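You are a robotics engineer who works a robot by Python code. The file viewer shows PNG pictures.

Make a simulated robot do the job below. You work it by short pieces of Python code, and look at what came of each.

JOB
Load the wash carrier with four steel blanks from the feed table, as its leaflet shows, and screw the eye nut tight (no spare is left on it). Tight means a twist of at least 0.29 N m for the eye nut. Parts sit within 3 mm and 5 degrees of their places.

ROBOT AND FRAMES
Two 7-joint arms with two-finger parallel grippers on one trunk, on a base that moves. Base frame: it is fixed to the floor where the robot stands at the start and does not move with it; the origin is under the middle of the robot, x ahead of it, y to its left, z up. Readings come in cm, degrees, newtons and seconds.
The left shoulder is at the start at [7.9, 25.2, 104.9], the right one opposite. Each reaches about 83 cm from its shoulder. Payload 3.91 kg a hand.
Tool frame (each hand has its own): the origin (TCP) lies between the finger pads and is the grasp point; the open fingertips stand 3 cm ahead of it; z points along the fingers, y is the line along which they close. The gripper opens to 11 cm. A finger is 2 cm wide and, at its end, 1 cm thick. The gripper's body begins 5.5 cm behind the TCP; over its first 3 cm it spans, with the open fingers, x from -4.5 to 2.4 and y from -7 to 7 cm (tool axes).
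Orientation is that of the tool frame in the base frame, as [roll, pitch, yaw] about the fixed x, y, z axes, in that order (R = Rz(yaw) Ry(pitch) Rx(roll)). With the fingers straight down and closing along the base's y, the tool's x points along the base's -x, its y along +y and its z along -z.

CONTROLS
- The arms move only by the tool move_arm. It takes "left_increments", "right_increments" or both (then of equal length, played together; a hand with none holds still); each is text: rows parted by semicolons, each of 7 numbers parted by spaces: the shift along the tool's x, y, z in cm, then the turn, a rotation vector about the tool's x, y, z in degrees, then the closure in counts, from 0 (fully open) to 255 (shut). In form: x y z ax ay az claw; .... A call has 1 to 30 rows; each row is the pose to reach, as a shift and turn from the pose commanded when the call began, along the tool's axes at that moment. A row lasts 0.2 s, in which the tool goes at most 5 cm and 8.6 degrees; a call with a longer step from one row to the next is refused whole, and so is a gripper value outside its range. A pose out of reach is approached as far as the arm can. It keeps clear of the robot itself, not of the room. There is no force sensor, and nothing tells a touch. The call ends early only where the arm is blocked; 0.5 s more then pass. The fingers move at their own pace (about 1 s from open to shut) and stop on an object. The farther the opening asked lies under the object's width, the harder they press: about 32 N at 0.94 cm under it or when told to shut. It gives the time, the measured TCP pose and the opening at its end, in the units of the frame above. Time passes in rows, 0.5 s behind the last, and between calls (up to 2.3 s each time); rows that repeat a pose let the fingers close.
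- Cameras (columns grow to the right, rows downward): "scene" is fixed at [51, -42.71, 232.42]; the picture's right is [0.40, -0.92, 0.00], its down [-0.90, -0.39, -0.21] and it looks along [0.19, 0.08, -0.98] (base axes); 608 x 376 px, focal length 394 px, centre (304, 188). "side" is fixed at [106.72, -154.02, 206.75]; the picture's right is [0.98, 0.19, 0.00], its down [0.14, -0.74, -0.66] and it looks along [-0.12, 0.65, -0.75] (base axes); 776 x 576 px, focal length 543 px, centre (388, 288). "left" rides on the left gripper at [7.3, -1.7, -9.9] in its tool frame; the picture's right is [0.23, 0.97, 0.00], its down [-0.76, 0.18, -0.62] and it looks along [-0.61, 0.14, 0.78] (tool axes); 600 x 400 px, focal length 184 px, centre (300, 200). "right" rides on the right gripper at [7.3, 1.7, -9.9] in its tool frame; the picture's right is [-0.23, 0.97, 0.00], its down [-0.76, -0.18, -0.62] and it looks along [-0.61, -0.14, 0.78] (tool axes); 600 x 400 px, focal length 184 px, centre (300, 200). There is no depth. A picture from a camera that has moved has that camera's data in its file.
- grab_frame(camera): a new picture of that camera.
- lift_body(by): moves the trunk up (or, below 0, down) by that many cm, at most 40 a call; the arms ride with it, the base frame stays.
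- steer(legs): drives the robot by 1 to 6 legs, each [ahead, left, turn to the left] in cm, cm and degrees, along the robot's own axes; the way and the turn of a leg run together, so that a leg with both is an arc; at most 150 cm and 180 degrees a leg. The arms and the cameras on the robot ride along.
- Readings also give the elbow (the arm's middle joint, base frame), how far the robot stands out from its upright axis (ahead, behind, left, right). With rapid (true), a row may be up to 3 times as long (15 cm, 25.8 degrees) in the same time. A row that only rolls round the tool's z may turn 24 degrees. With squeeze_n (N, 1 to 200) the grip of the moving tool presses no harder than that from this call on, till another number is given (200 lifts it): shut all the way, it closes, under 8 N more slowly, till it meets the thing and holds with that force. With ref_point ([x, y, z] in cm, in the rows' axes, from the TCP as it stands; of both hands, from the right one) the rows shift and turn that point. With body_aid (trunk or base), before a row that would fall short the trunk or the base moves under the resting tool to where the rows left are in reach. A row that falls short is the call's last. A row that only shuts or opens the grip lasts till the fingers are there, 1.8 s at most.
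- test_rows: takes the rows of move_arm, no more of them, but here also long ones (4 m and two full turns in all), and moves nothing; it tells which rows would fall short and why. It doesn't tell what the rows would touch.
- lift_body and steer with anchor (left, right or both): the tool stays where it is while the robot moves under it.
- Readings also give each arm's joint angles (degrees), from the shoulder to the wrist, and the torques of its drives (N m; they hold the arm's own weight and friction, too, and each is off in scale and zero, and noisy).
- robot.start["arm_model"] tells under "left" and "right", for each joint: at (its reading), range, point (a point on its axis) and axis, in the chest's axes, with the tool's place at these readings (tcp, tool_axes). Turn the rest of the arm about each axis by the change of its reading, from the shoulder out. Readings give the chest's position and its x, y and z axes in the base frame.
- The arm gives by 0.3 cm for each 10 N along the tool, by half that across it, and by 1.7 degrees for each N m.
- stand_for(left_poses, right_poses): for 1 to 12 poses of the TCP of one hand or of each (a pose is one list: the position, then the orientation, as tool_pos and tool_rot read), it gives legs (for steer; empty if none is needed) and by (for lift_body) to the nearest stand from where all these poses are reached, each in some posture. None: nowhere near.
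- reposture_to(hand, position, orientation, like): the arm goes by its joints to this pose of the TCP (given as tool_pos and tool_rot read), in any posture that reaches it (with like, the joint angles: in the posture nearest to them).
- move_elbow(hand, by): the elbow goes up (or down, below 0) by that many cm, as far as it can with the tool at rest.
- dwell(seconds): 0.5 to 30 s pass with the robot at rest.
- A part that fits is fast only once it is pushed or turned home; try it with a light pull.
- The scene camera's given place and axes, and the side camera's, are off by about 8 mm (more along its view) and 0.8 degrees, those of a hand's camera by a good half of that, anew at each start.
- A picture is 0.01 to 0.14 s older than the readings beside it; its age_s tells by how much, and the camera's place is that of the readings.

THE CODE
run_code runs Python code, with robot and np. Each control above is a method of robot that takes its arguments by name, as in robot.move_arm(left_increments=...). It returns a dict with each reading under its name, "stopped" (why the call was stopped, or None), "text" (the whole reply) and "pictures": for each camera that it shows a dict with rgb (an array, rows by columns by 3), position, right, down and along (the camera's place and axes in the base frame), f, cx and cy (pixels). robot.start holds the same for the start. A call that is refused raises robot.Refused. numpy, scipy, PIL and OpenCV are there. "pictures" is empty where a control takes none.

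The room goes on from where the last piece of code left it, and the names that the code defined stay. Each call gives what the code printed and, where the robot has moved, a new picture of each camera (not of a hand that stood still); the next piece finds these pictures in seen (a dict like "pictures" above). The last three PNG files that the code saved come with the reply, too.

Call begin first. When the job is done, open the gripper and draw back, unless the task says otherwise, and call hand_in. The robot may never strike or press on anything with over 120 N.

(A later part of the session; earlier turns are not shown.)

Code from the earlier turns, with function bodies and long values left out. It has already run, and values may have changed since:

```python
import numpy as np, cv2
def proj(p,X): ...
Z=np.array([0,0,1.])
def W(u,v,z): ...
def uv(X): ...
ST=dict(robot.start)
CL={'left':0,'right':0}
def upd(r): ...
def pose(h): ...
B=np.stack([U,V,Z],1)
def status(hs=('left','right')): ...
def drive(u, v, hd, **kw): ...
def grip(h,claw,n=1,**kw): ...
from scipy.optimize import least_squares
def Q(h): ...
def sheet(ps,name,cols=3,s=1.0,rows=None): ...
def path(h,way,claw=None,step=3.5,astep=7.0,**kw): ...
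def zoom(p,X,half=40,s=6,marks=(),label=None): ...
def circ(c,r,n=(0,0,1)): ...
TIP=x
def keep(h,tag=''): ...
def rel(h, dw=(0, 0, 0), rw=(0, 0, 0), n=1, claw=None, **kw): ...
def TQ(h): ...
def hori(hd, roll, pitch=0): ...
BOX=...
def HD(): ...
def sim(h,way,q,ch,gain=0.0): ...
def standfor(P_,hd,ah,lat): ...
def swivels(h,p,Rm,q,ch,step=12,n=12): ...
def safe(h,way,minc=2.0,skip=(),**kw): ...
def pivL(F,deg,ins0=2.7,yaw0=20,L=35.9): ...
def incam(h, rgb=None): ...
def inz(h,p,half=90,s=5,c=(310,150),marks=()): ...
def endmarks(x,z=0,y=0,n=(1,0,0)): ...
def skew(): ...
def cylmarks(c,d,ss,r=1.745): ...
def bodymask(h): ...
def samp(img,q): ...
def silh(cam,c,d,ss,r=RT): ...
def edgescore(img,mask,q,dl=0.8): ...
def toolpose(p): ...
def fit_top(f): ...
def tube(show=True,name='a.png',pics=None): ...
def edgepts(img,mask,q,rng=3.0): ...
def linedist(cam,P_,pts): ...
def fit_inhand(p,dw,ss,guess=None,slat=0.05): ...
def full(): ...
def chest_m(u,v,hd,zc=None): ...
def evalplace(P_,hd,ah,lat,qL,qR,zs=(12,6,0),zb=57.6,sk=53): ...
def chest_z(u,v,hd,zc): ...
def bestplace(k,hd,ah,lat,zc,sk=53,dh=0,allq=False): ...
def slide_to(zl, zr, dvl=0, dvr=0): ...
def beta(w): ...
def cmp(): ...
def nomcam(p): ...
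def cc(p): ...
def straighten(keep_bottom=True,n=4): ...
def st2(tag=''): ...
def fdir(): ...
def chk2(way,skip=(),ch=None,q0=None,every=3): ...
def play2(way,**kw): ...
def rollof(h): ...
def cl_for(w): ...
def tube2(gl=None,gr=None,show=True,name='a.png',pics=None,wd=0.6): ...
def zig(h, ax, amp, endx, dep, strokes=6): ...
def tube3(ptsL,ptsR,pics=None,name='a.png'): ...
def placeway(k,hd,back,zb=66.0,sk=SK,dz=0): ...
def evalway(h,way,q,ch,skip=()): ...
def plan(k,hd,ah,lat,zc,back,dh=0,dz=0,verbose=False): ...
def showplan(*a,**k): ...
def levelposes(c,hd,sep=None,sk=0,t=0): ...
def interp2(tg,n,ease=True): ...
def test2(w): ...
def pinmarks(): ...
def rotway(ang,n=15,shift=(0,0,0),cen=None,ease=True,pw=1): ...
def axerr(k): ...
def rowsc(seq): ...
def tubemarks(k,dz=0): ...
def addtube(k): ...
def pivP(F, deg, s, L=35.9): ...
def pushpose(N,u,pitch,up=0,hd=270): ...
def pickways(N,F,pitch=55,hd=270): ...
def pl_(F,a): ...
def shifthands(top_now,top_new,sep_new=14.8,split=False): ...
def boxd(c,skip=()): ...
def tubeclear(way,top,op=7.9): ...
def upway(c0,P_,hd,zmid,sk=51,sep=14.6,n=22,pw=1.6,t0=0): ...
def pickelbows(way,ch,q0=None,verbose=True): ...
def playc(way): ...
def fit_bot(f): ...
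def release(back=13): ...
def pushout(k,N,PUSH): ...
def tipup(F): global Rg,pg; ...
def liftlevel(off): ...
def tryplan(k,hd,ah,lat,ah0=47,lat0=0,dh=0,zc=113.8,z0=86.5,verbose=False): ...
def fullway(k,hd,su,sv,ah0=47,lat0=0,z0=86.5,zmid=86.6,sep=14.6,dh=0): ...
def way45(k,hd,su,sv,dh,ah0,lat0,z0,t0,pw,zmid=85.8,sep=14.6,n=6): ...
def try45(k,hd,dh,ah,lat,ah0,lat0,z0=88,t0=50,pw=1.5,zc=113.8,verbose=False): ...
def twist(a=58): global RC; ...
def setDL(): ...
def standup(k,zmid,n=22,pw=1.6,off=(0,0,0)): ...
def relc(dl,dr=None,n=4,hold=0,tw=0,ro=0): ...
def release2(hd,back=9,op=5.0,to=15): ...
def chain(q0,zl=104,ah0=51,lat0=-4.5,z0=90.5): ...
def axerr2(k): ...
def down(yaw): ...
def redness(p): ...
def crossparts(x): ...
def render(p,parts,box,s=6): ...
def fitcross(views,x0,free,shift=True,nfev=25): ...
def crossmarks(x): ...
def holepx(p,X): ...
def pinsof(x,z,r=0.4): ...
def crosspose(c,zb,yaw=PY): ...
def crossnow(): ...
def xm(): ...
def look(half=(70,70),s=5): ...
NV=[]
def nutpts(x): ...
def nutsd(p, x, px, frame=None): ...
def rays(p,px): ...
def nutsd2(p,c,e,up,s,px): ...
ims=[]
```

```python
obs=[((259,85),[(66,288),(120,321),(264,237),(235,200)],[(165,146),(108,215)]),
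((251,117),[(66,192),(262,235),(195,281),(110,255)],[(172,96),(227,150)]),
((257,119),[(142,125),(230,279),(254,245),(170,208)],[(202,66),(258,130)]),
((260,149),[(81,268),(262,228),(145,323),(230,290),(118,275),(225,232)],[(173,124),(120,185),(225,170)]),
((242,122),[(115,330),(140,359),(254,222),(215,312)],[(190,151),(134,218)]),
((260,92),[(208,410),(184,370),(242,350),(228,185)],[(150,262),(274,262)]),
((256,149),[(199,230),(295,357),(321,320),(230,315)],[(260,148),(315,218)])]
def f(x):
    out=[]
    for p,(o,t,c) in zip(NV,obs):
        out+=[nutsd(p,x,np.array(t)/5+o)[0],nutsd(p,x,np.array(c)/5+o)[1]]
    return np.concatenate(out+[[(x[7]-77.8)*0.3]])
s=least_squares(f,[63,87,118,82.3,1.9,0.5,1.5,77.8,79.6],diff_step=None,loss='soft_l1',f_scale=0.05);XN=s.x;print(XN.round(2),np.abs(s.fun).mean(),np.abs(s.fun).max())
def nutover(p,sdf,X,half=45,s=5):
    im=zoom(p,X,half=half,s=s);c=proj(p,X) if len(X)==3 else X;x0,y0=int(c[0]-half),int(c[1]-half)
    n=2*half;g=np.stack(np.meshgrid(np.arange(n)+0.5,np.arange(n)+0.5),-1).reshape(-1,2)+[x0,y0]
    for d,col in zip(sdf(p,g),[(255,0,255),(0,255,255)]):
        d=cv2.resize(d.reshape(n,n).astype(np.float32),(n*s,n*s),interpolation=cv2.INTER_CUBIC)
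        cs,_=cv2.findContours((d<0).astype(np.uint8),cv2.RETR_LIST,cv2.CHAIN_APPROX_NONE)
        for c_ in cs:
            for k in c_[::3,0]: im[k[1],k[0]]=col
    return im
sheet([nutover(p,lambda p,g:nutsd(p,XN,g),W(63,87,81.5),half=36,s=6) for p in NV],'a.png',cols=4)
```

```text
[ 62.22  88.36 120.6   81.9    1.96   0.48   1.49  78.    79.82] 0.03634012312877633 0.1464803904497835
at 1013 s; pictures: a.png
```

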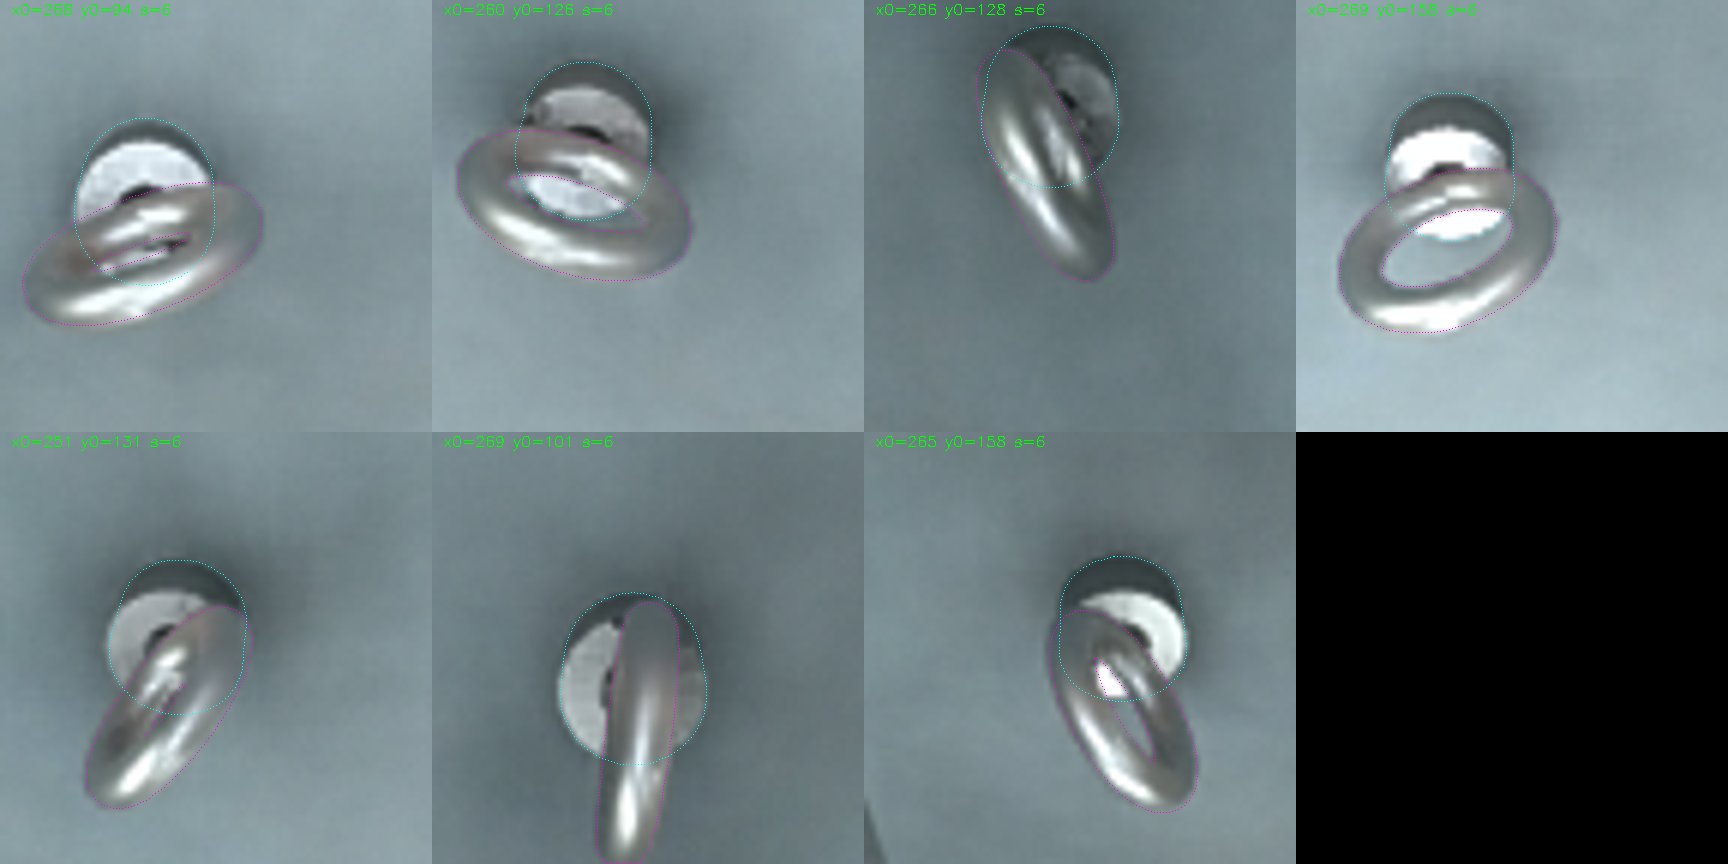

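```python
NC=W(XN[0],XN[1],0);NY=XN[2]-180
r=safe('left',[(NC+91*Z,down(-90)),(NC+90*Z,down(NY))],minc=-1,skip=('nut',),claw=cl_for(4.0)); st2()
r=path('left',[(NC+85.5*Z,down(NY))],step=1.5); st2()
p=keep('left'); a=nutover(p,lambda p,g:nutsd(p,XN,g),NC+82*Z,half=50,s=6)
e=uv(NC+83.15*Z-pose('left')[0]); print(e)
r=rel('left',e,n=3); st2()
p=keep('left'); b=nutover(p,lambda p,g:nutsd(p,XN,g),NC+82*Z,half=50,s=6)
print(pose('left')[1].T@(NC+81.9*Z-pose('left')[0]))
sheet([a,b],'a.png',cols=2)
```

```text
1014.5 L [62.11 88.55 90.07] R [ 53.77 125.42 122.01] d [  8.34 -36.87 -31.94] skew [0.0, 89.9] open 4.04 11.0 tq7 -0.01 -0.08
 1015.6 L [62.27 88.16 85.54] R [ 53.79 125.4  122.03] d [  8.48 -37.24 -36.49] skew [0.0, 89.9] open 4.04 11.0 tq7 0.02 -0.09
[-0.05  0.21 -2.39]
 1016.6 L [62.22 88.47 83.13] R [ 53.78 125.41 122.  ] d [  8.44 -36.94 -38.87] skew [0.0, 89.9] open 4.04 11.0 tq7 0.03 -0.08
[0.10242444 0.05084621 1.22931491]
at 1017 s; pictures: scene, left, side, a.png
```

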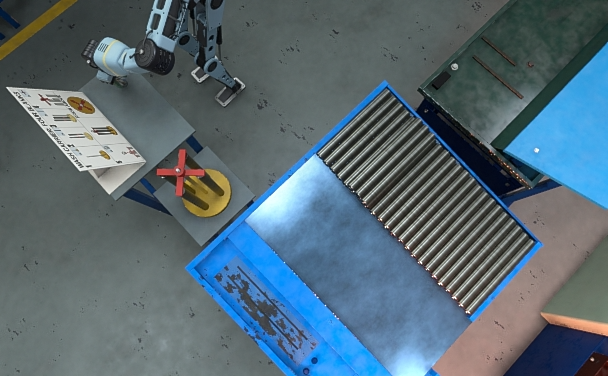

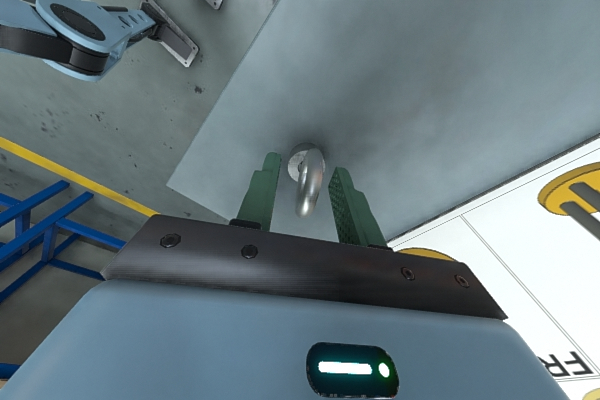

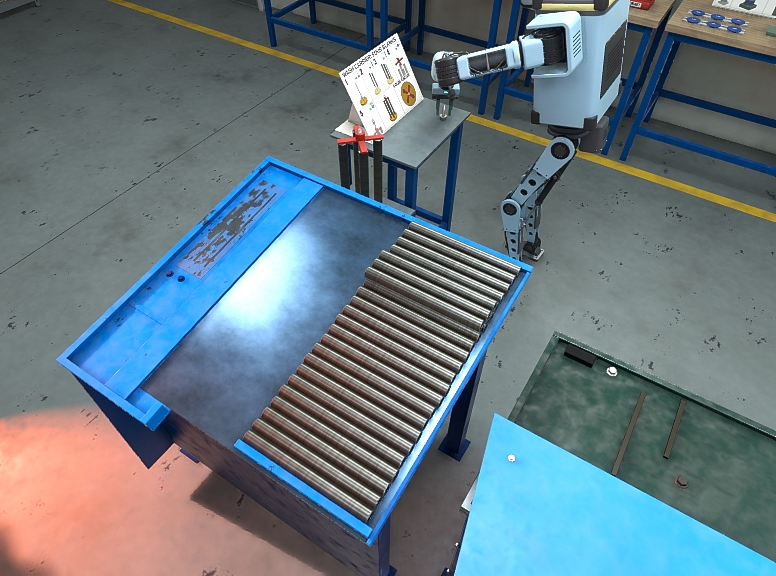

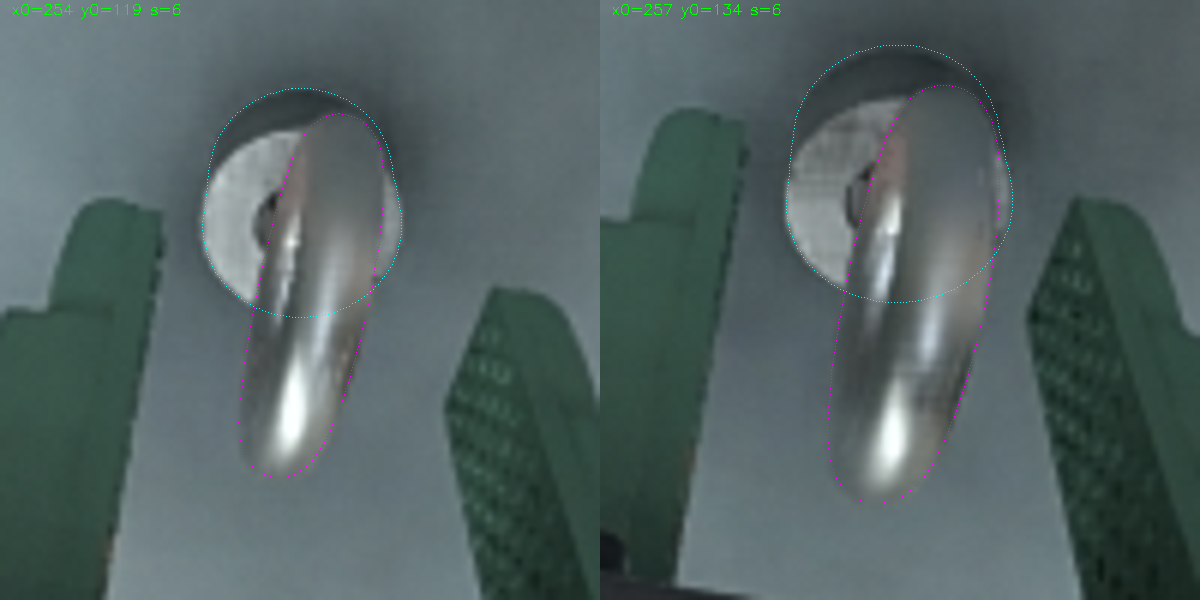

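```python
e=uv(NC+83.08*Z-pose('left')[0]); r=rel('left',e,n=1); st2()
r=grip('left',cl_for(1.8),2); st2('near')
r=grip('left',255,6,squeeze_n=7); st2('soft')
r=grip('left',255,3,squeeze_n=200); st2('full')
pn0=keep('left'); a=nutover(pn0,lambda p,g:nutsd(p,XN,g),NC+82*Z,half=50,s=6)
tp,tR=pose('left')
NT=tR.T@(NC+77.9*Z-tp); a_=np.radians(XN[2]); NE=tR.T@B@np.array([np.cos(a_),np.sin(a_),0]); NU=tR.T@Z
print(NT,NE,NU)
NS=XN[3:9].copy(); NS[[0,4,5]]-=77.9
def nutheld(p,g,T=None):
    tp,tR=pose('left'); T=NT if T is None else T
    return nutsd2(p,tp+tR@T,tR@NE,tR@NU,NS,g)
r=rel('left',(0,0,2.5),n=4); st2('lift')
p=keep('left'); b=nutover(p,nutheld,pose('left')[0]-1.2*Z,half=50,s=6)
sheet([a,b],'a.png',cols=2)
```

```text
1017.0 L [62.34 88.33 83.01] R [ 53.78 125.41 122.02] d [  8.56 -37.08 -39.01] skew [0.0, 89.9] open 4.04 11.0 tq7 -0.08 -0.11
near 1018.0 L [62.34 88.33 83.01] R [ 53.77 125.42 122.02] d [  8.57 -37.09 -39.01] skew [0.0, 89.9] open 1.88 11.0 tq7 -0.02 -0.08
soft 1020.0 L [62.34 88.33 83.01] R [ 53.77 125.42 122.02] d [  8.57 -37.09 -39.01] skew [0.0, 89.9] open 0.99 11.0 tq7 -0.02 -0.06
full 1020.7 L [62.34 88.33 83.01] R [ 53.77 125.42 122.02] d [  8.57 -37.09 -39.01] skew [0.0, 89.9] open 0.96 11.0 tq7 0.06 -0.09
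[-0.05737513  0.08358147  5.11052509] [-0.99997407  0.00176422  0.00698125] [-0.00698126 -0.         -0.99997563]
lift 1021.9 L [62.42 88.37 85.59] R [ 53.77 125.43 122.02] d [  8.65 -37.06 -36.43] skew [0.0, 89.9] open 0.96 11.0 tq7 -0.03 -0.12
at 1022 s; pictures: scene, left, side, a.png
```

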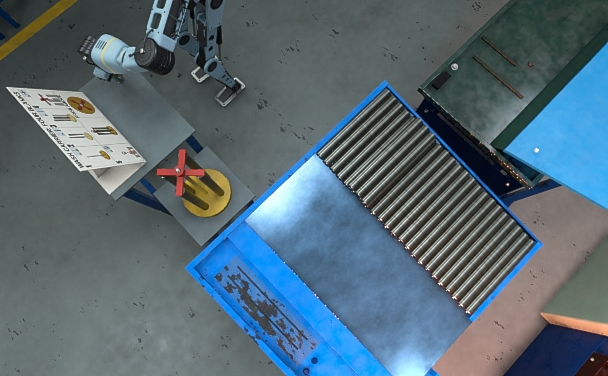

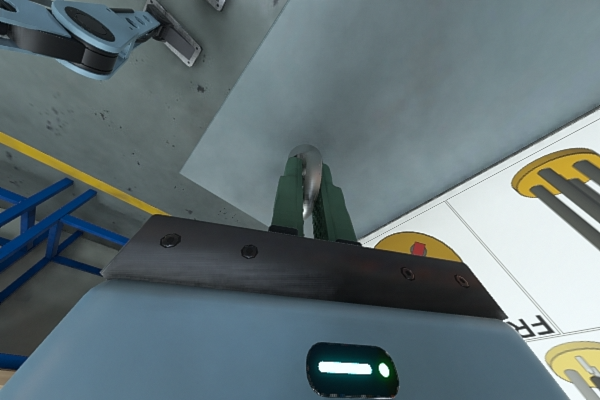

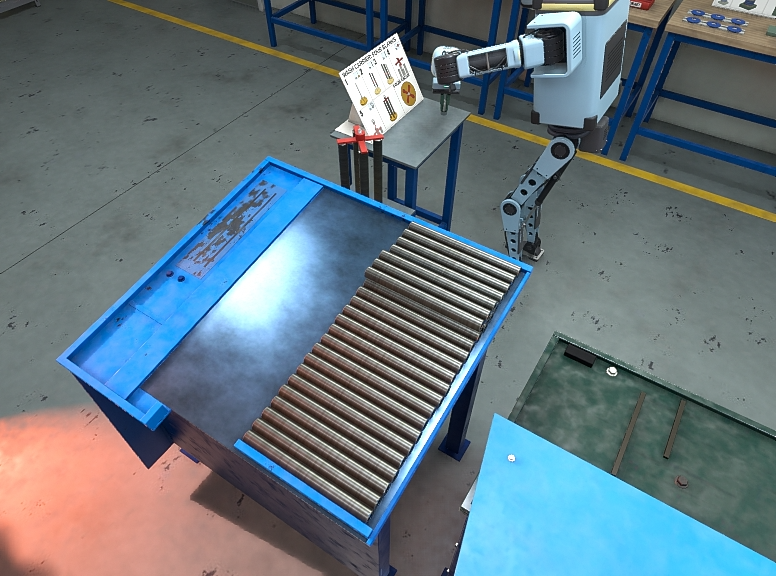

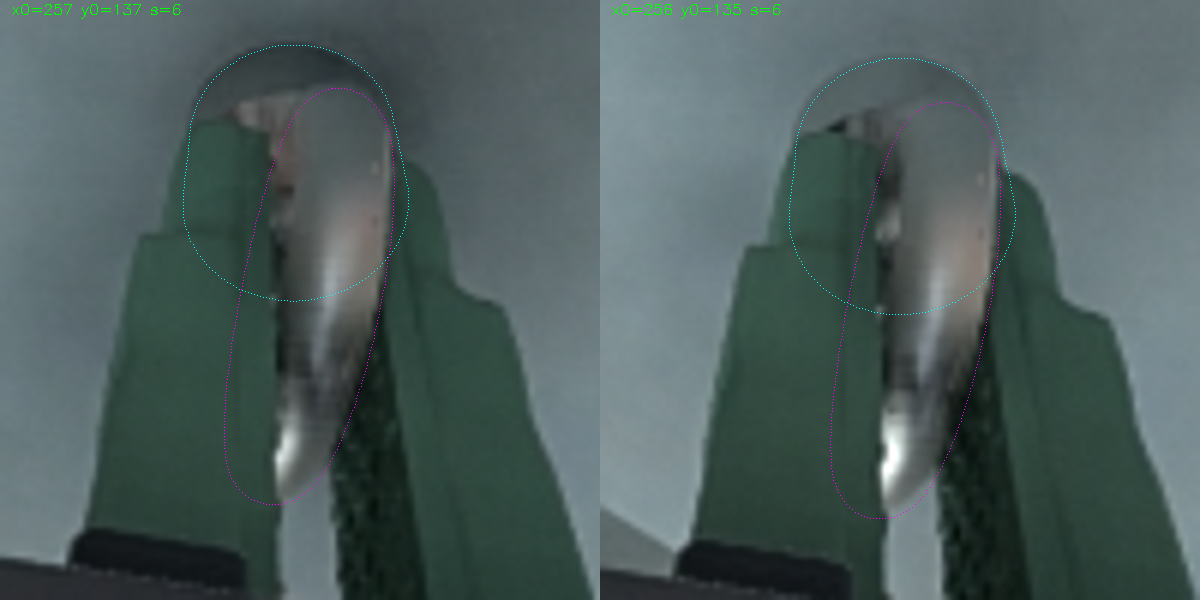

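```python
BOX.pop('nut',None)
r=safe('left',[(W(62.4,88,97),down(NY)),(W(64,82,111),down(0))],step=2.5); st2()
r=drive(102,57,HD()); print(r['stopped']); status()
r=safe('left',[(np.r_[TIP[:2],110],down(0))],skip=('rod',),step=2)
way=[(W(57,76,117),hori(220,-90)),(W(62.7,64,104),hori(262,-90)),(W(59.5,52,99.5),hori(270,-90))]
r=safe('right',way,minc=2.5); status()
p=keep('left');pr=keep('right')
sheet([nutover(p,nutheld,pose('left')[0]-3*Z,half=60,s=6),nutover(pr,nutheld,TIP+4*Z,half=60,s=6)],'a.png',cols=2)
```

```text
1025.3 L [ 63.89  82.1  110.98] R [ 53.77 125.4  122.  ] d [ 10.12 -43.3  -11.02] skew [0.1, 89.9] open 0.96 11.0 tq7 -0.09 -0.11
None
t 1030.1 robot uv [101.25  57.44] head_uv 179.2 trunk [-49.6, 1.8] out [55.3, 28.0, 53.8, 56.8] chest [101.37  57.29 124.8 ]
left p [ 59.14  37.06 110.89] x [ 1.    -0.014  0.   ] y [-0.014 -1.     0.002] z [-0.    -0.002 -1.   ] open 0.96 
   q [108.5, 46.6, -88.8, 112.2, 96.7, -94.1, 65.7] tq [17.92, -0.55, 8.89, -0.82, 0.25, -0.04, -0.01] elbow [ 74.1   10.1  127.62]
right p [ 49.46  80.5  122.05] x [-0.162  0.987  0.003] y [-0.001  0.003 -1.   ] z [-0.987 -0.162  0.   ] open 11.0 
   q [51.1, 48.8, -35.0, 131.9, 3.0, -58.4, -34.4] tq [17.03, 3.73, 7.05, 2.41, -0.56, 0.7, -0.1] elbow [ 83.47 106.7  107.72]
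t 1034.8 robot uv [101.25  57.44] head_uv 179.2 trunk [-49.6, 1.8] out [51.8, 28.0, 53.2, 45.8] chest [101.54  57.34 124.83]
left p [ 55.57  35.99 110.11] x [ 1.    -0.003 -0.002] y [-0.003 -1.     0.002] z [-0.002 -0.002 -1.   ] open 0.96 
   q [107.0, 45.1, -89.1, 104.2, 94.8, -93.7, 59.7] tq [18.64, -0.76, 9.05, -0.72, 0.12, -0.04, 0.04] elbow [ 73.49  10.66 126.85]
right p [59.84 51.96 99.64] x [-1.    -0.002 -0.003] y [ 0.003 -0.002 -1.   ] z [ 0.002 -1.     0.002] open 11.0 
   q [72.2, 29.7, -93.5, 92.7, 5.8, 28.0, -36.1] tq [20.95, -0.52, 7.62, 3.27, 0.25, 0.94, -0.1] elbow [ 73.73  96.73 109.14]
at 1035 s; pictures: scene, right, left, side, a.png
```

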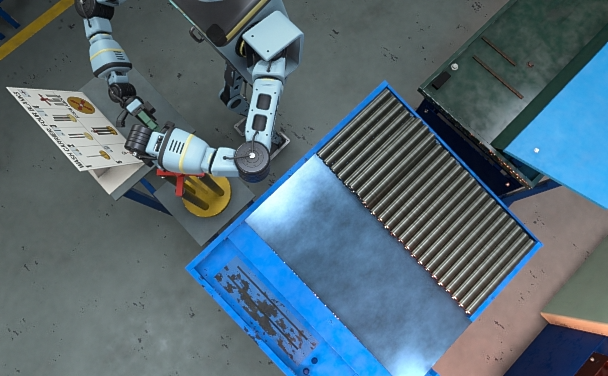

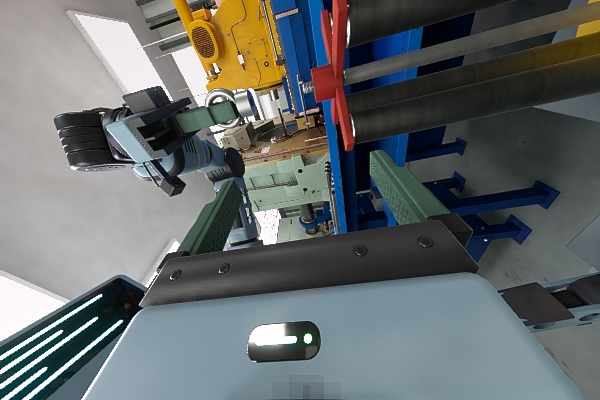

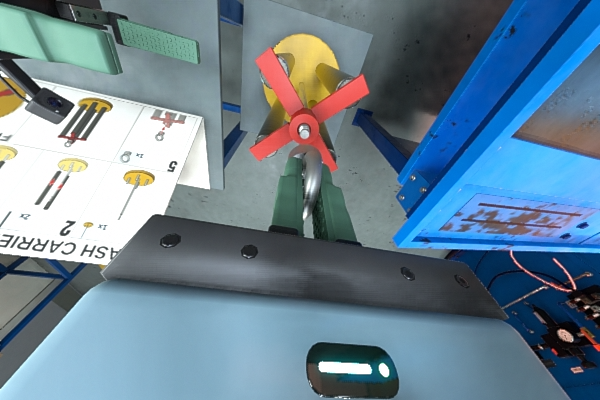

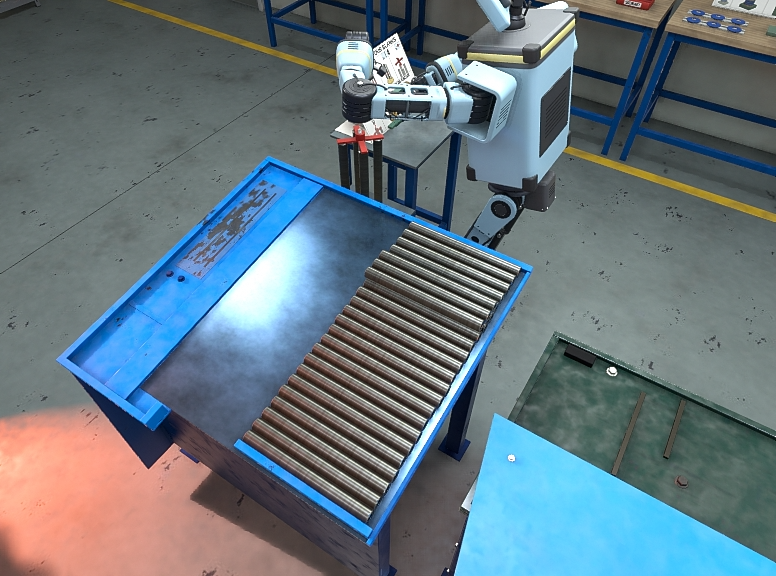

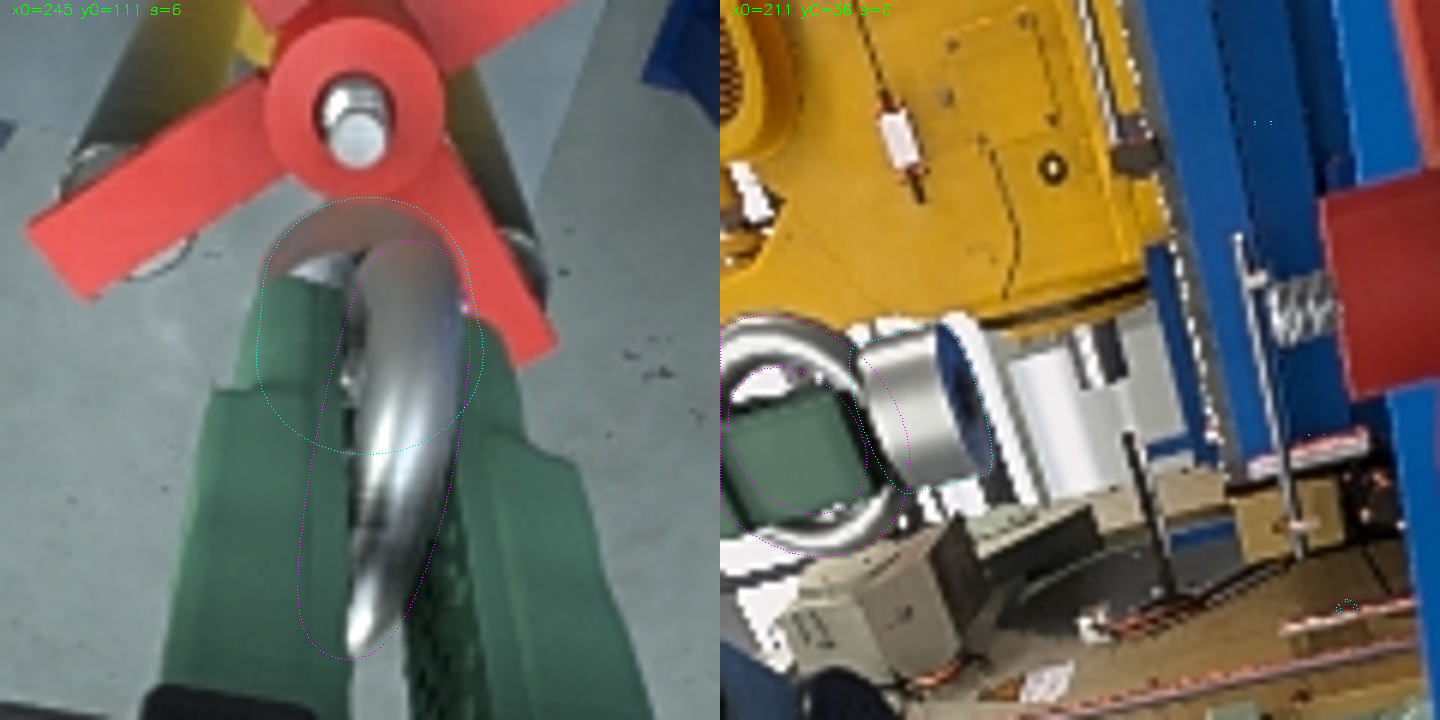

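```python
NT[1]=0.02
def nutnow():
    tp,tR=pose('left');e=uv(tR[:,0]);t=B.T@tR[:,2]
    return (B.T@(tp+tR@NT)).round(2),round(float(np.degrees(np.arctan2(e[1],e[0]))),1),np.degrees(t[:2]).round(2)
def nutpose(zb,yaw,c=TIP):
    Rm=down(yaw);return np.r_[c[:2],zb]-Rm@NT,Rm
def lookn(half=40,s=9,name='a.png'):
    p=keep('left');pr=keep('right');ax=[np.array([TIP+7*Z,TIP-6*Z]),circ(TIP,0.5,Z)]
    tp,tR=pose('left');c=tp+tR@NT
    mk=[circ(c,1.49,Z),circ(c+1.9*Z,1.49,Z)]
    sheet([zoom(pr,TIP+1.5*Z,half=half,s=s),zoom(pr,TIP+1.5*Z,half=half,s=s,marks=ax+mk)],name,cols=2)
    return p,pr
r=path('left',[nutpose(101,0)],step=2); print(nutnow()); lookn(name='b.png')
r=path('left',[nutpose(101,90)],astep=8); print(nutnow())
r=path('left',[nutpose(99.0,90)],step=1); print(nutnow(),Q('left'),TQ('left'))
p,pr=lookn()
```

```text
(array([ 55.41,  35.84, 100.99]), 0.6, array([-0.1, -0. ]))
(array([ 55.29,  35.75, 101.03]), 90.0, array([0.3, 0.1]))
(array([55.34, 35.9 , 98.94]), 90.0, array([-0.1,  0.1])) [101.5  45.3 -92.3 104.3  89.3 -87.6 149.9] [18.49 -0.25  8.92 -0.12  0.22 -0.1  -0.07]
at 1040 s; pictures: scene, left, side, b.png, a.png
```

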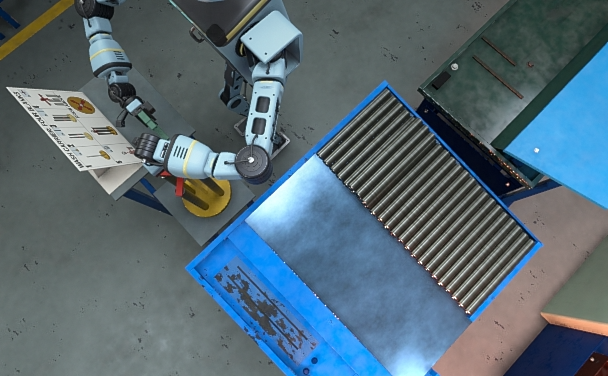

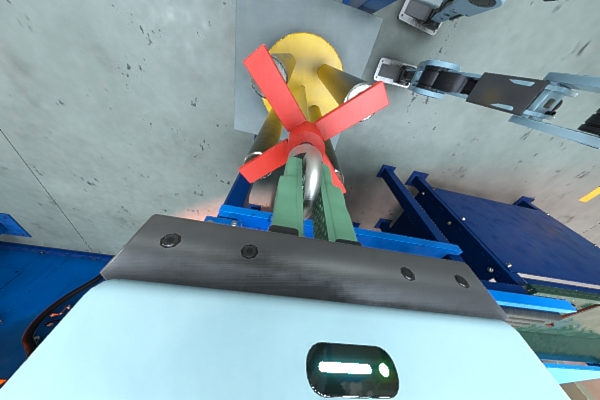

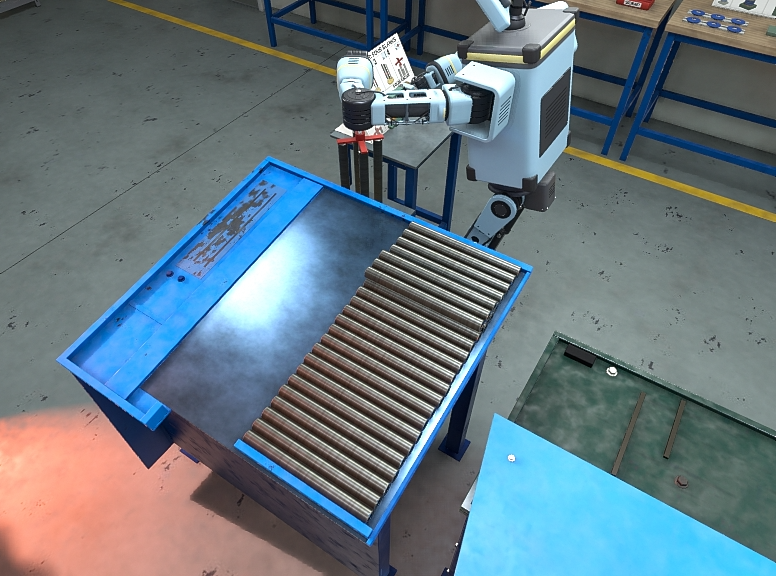

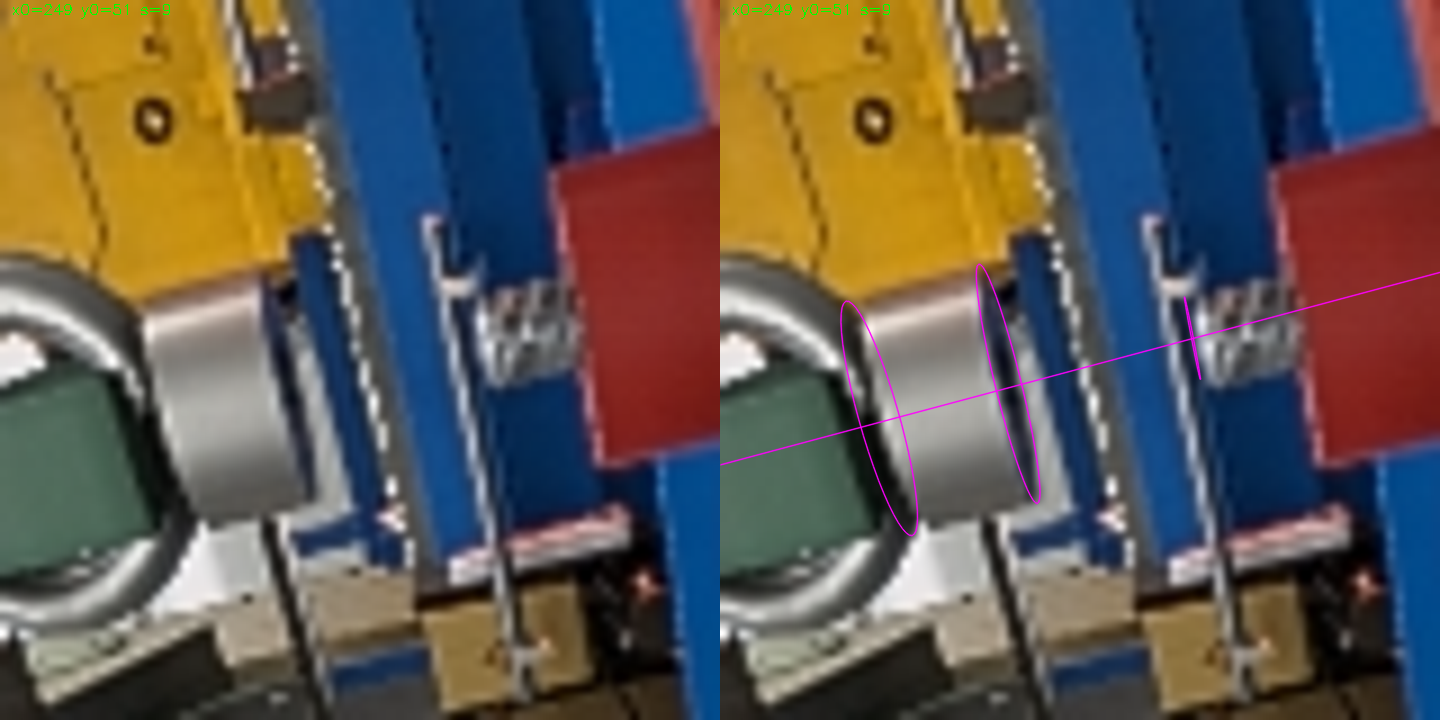

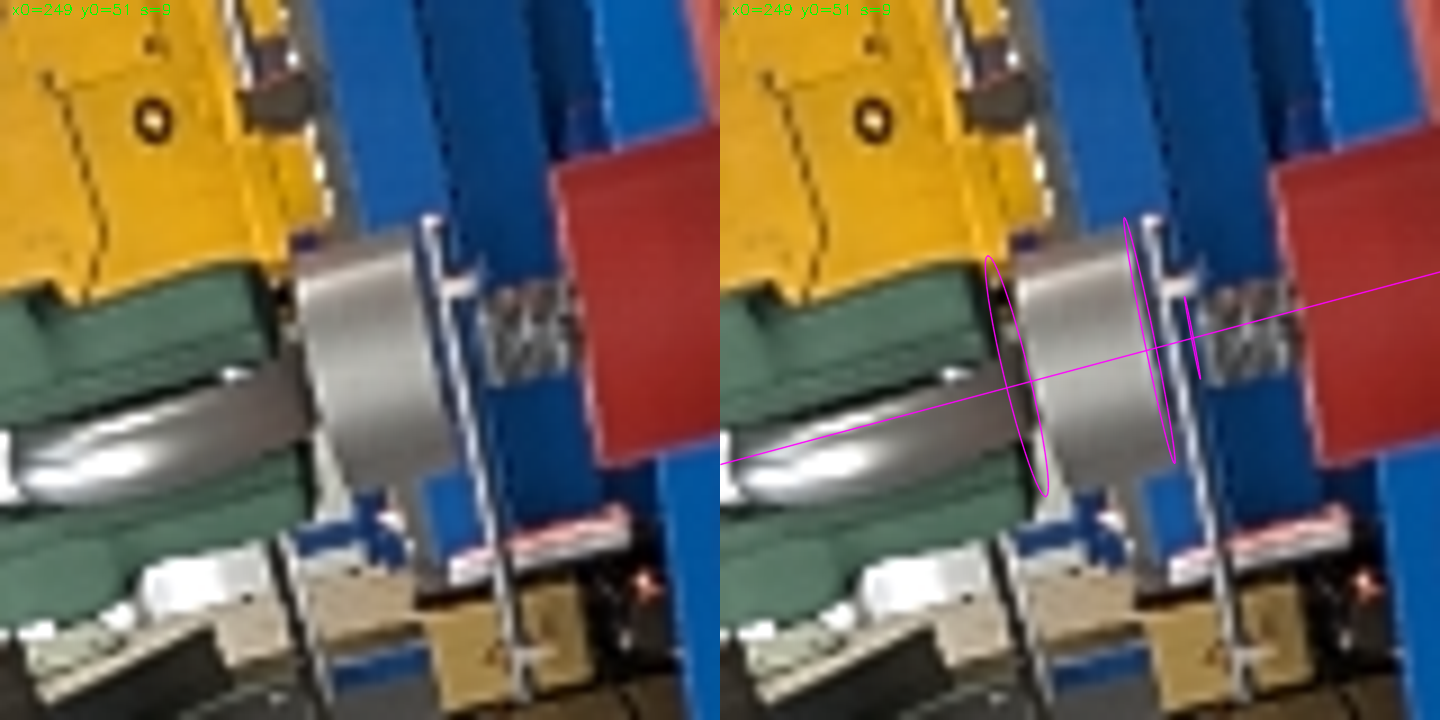

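```python
AX=W(55.44,35.87,0)
r=rel('left',(0.09,-0.02,-0.3),n=2); print(nutnow(),TQ('left'))
zc=nutnow()[0][2]; LOG=[]
for i in range(6):
    r=rel('left',(0,0,-0.15),n=1); zc-=0.15; n_=nutnow(); print(round(zc,2),n_,TQ('left'))
    if n_[0][2]-zc>0.17 and TQ('left')[0]<16.5: print('bears');break
p,pr=lookn()
```

```text
(array([55.43, 35.78, 98.64]), 90.0, array([-0. ,  0.1])) [19.11  0.11  9.58  0.24  0.21 -0.03 -0.09]
98.49 (array([55.55, 35.84, 98.44]), 90.0, array([-0. ,  0.1])) [19.31 -0.7   8.77  0.33  0.09  0.07  0.03]
98.34 (array([55.51, 35.78, 98.37]), 90.0, array([-0. ,  0.1])) [19.05 -0.14  9.26 -0.02  0.16  0.02  0.01]
98.19 (array([55.51, 35.79, 98.4 ]), 90.0, array([-0. ,  0.1])) [18.5   0.11  8.76 -0.03  0.09  0.13 -0.04]
98.04 (array([55.54, 35.87, 98.  ]), 90.0, array([-0. ,  0.1])) [18.6   0.15  8.71  0.36  0.19 -0.11  0.03]
97.89 (array([55.48, 35.84, 97.88]), 90.0, array([-0.3,  0.2])) [18.15  0.39  8.02 -0.14  0.39 -0.53 -0.04]
97.74 (array([55.44, 35.87, 97.79]), 90.0, array([-0.3,  0.3])) [17.56  1.08  7.89 -0.02  0.27 -0.59  0.05]
at 1044 s; pictures: scene, left, side, a.png
```

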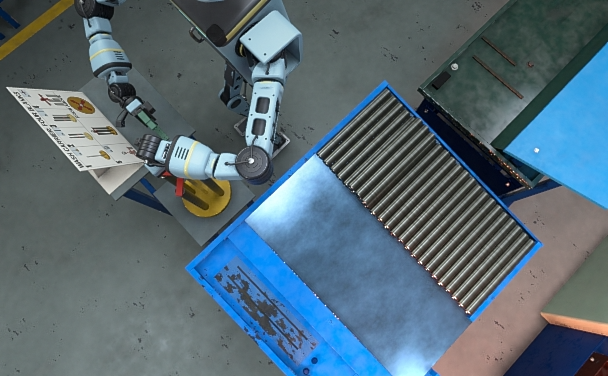

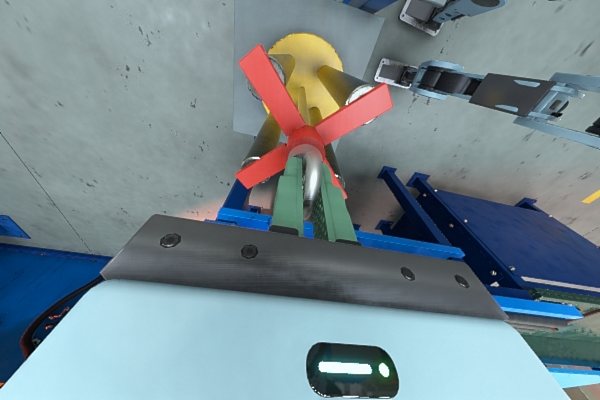

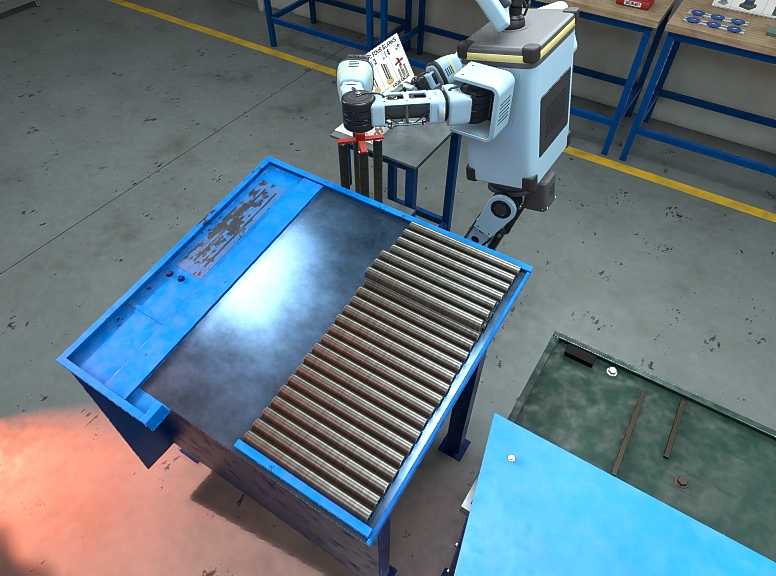

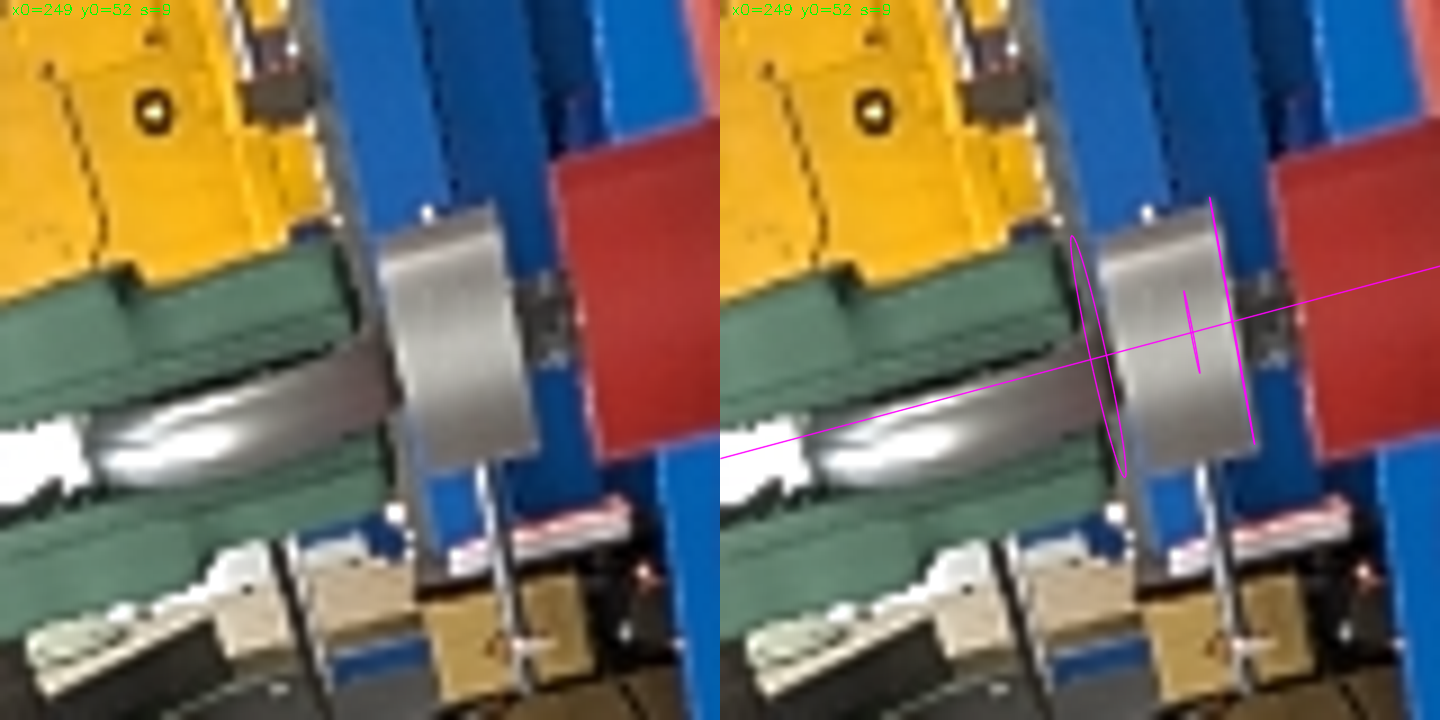

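```python
for i in range(2):
    r=rel('left',(0,0,-0.12),n=1); zc-=0.12; n_=nutnow(); print(round(zc,2),n_,TQ('left'))
    if n_[0][2]-zc>0.15 and TQ('left')[0]<16.5: print('bears');break
p,pr=lookn()
```

```text
97.62 (array([55.46, 35.87, 97.71]), 90.0, array([-0. ,  0.1])) [17.15  0.9   7.97  0.1   0.2  -0.5   0.02]
97.5 (array([55.45, 35.87, 97.71]), 90.0, array([-0. ,  0.1])) [16.44  0.18  7.22 -0.25  0.31 -0.42 -0.03]
bears
at 1044 s; pictures: scene, side, a.png
```

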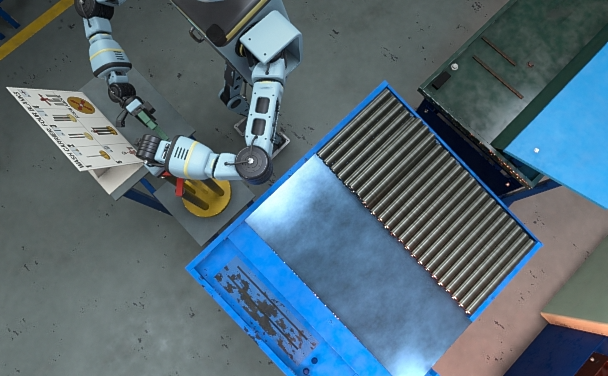

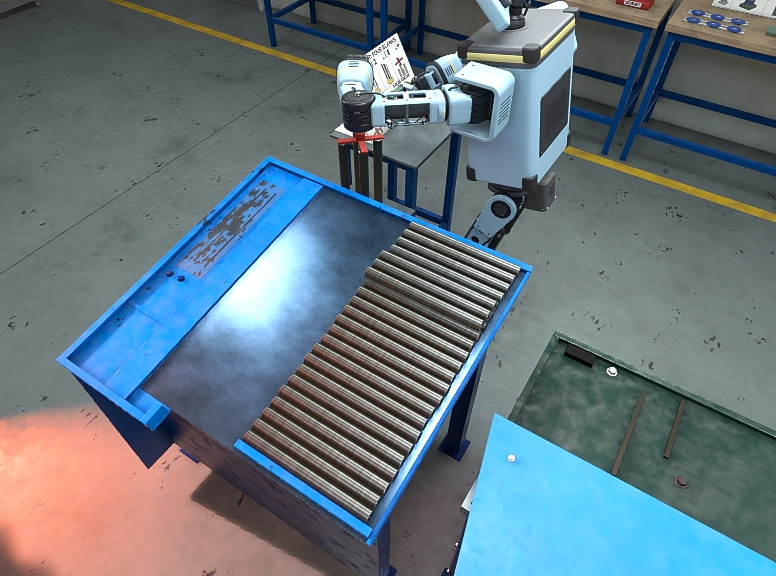

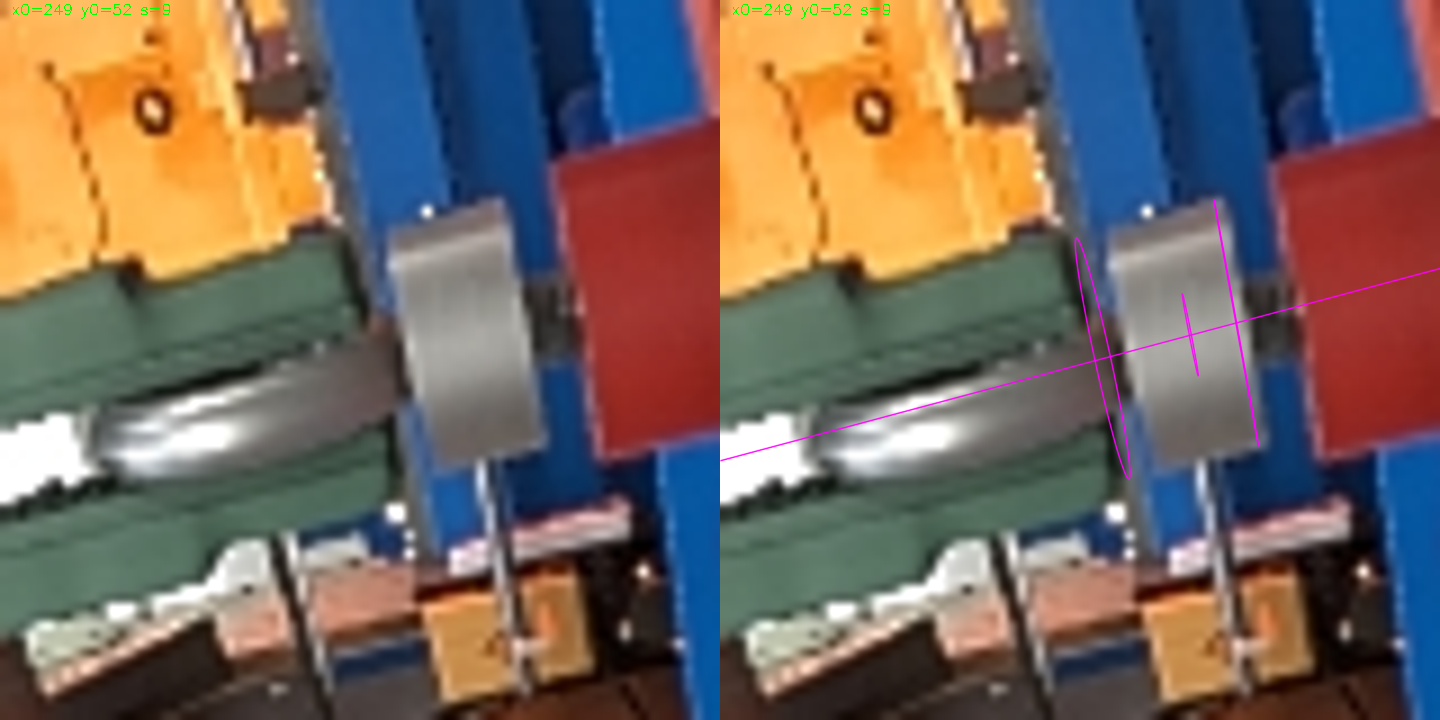

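```python
def roll(deg,dz=0.0,per=7.5,ref=None,claw=None,hold=0):
    if claw is not None: CL['left']=claw
    n=int(np.ceil(abs(deg)/per));rows=['0 0 %.4f 0 0 %.3f %d'%(dz*i/n,deg*i/n,CL['left']) for i in range(1,n+1)]
    rows+=rows[-1:]*hold
    kw={} if ref is None else dict(ref_point=[float(a) for a in ref])
    return upd(robot.move_arm(left_increments='; '.join(rows),**kw))
def rep(tag=''):
    n_=nutnow();print(tag,n_[0],n_[1],n_[2],'q7',Q('left')[6],'tq',TQ('left')[[0,2,4,5,6]],'open',ST['left_opening'])
YC=90.0
for i in range(4):
    r=roll(45,0.022,ref=[-0.05,0.02,0]);YC-=45;rep('cmd %.0f'%YC)
    if r['stopped'] or abs((nutnow()[1]-YC+180)%360-180)>1.5 or abs(TQ('left')[6])>0.4: print('stop',r['stopped']);break
p,pr=lookn()
```

```text
cmd 45 [55.38 35.85 97.69] 45.4 [0.14 0.14] q7 105.2 tq [16.67  7.23  0.03 -0.45 -0.04] open 0.96
cmd 0 [55.52 35.77 97.63] 0.0 [ 0.1 -0.1] q7 59.8 tq [16.7   7.59  0.05 -0.16 -0.05] open 0.96
cmd -45 [55.42 35.81 97.64] -45.0 [ 0.14 -0.14] q7 14.7 tq [16.1   7.68  0.66 -0.02 -0.09] open 0.96
cmd -90 [55.33 35.87 97.67] -89.4 [ 0.  -0.2] q7 -29.8 tq [15.93  7.6   0.88 -0.18 -0.01] open 0.96
at 1051 s; pictures: scene, left, side, a.png
```

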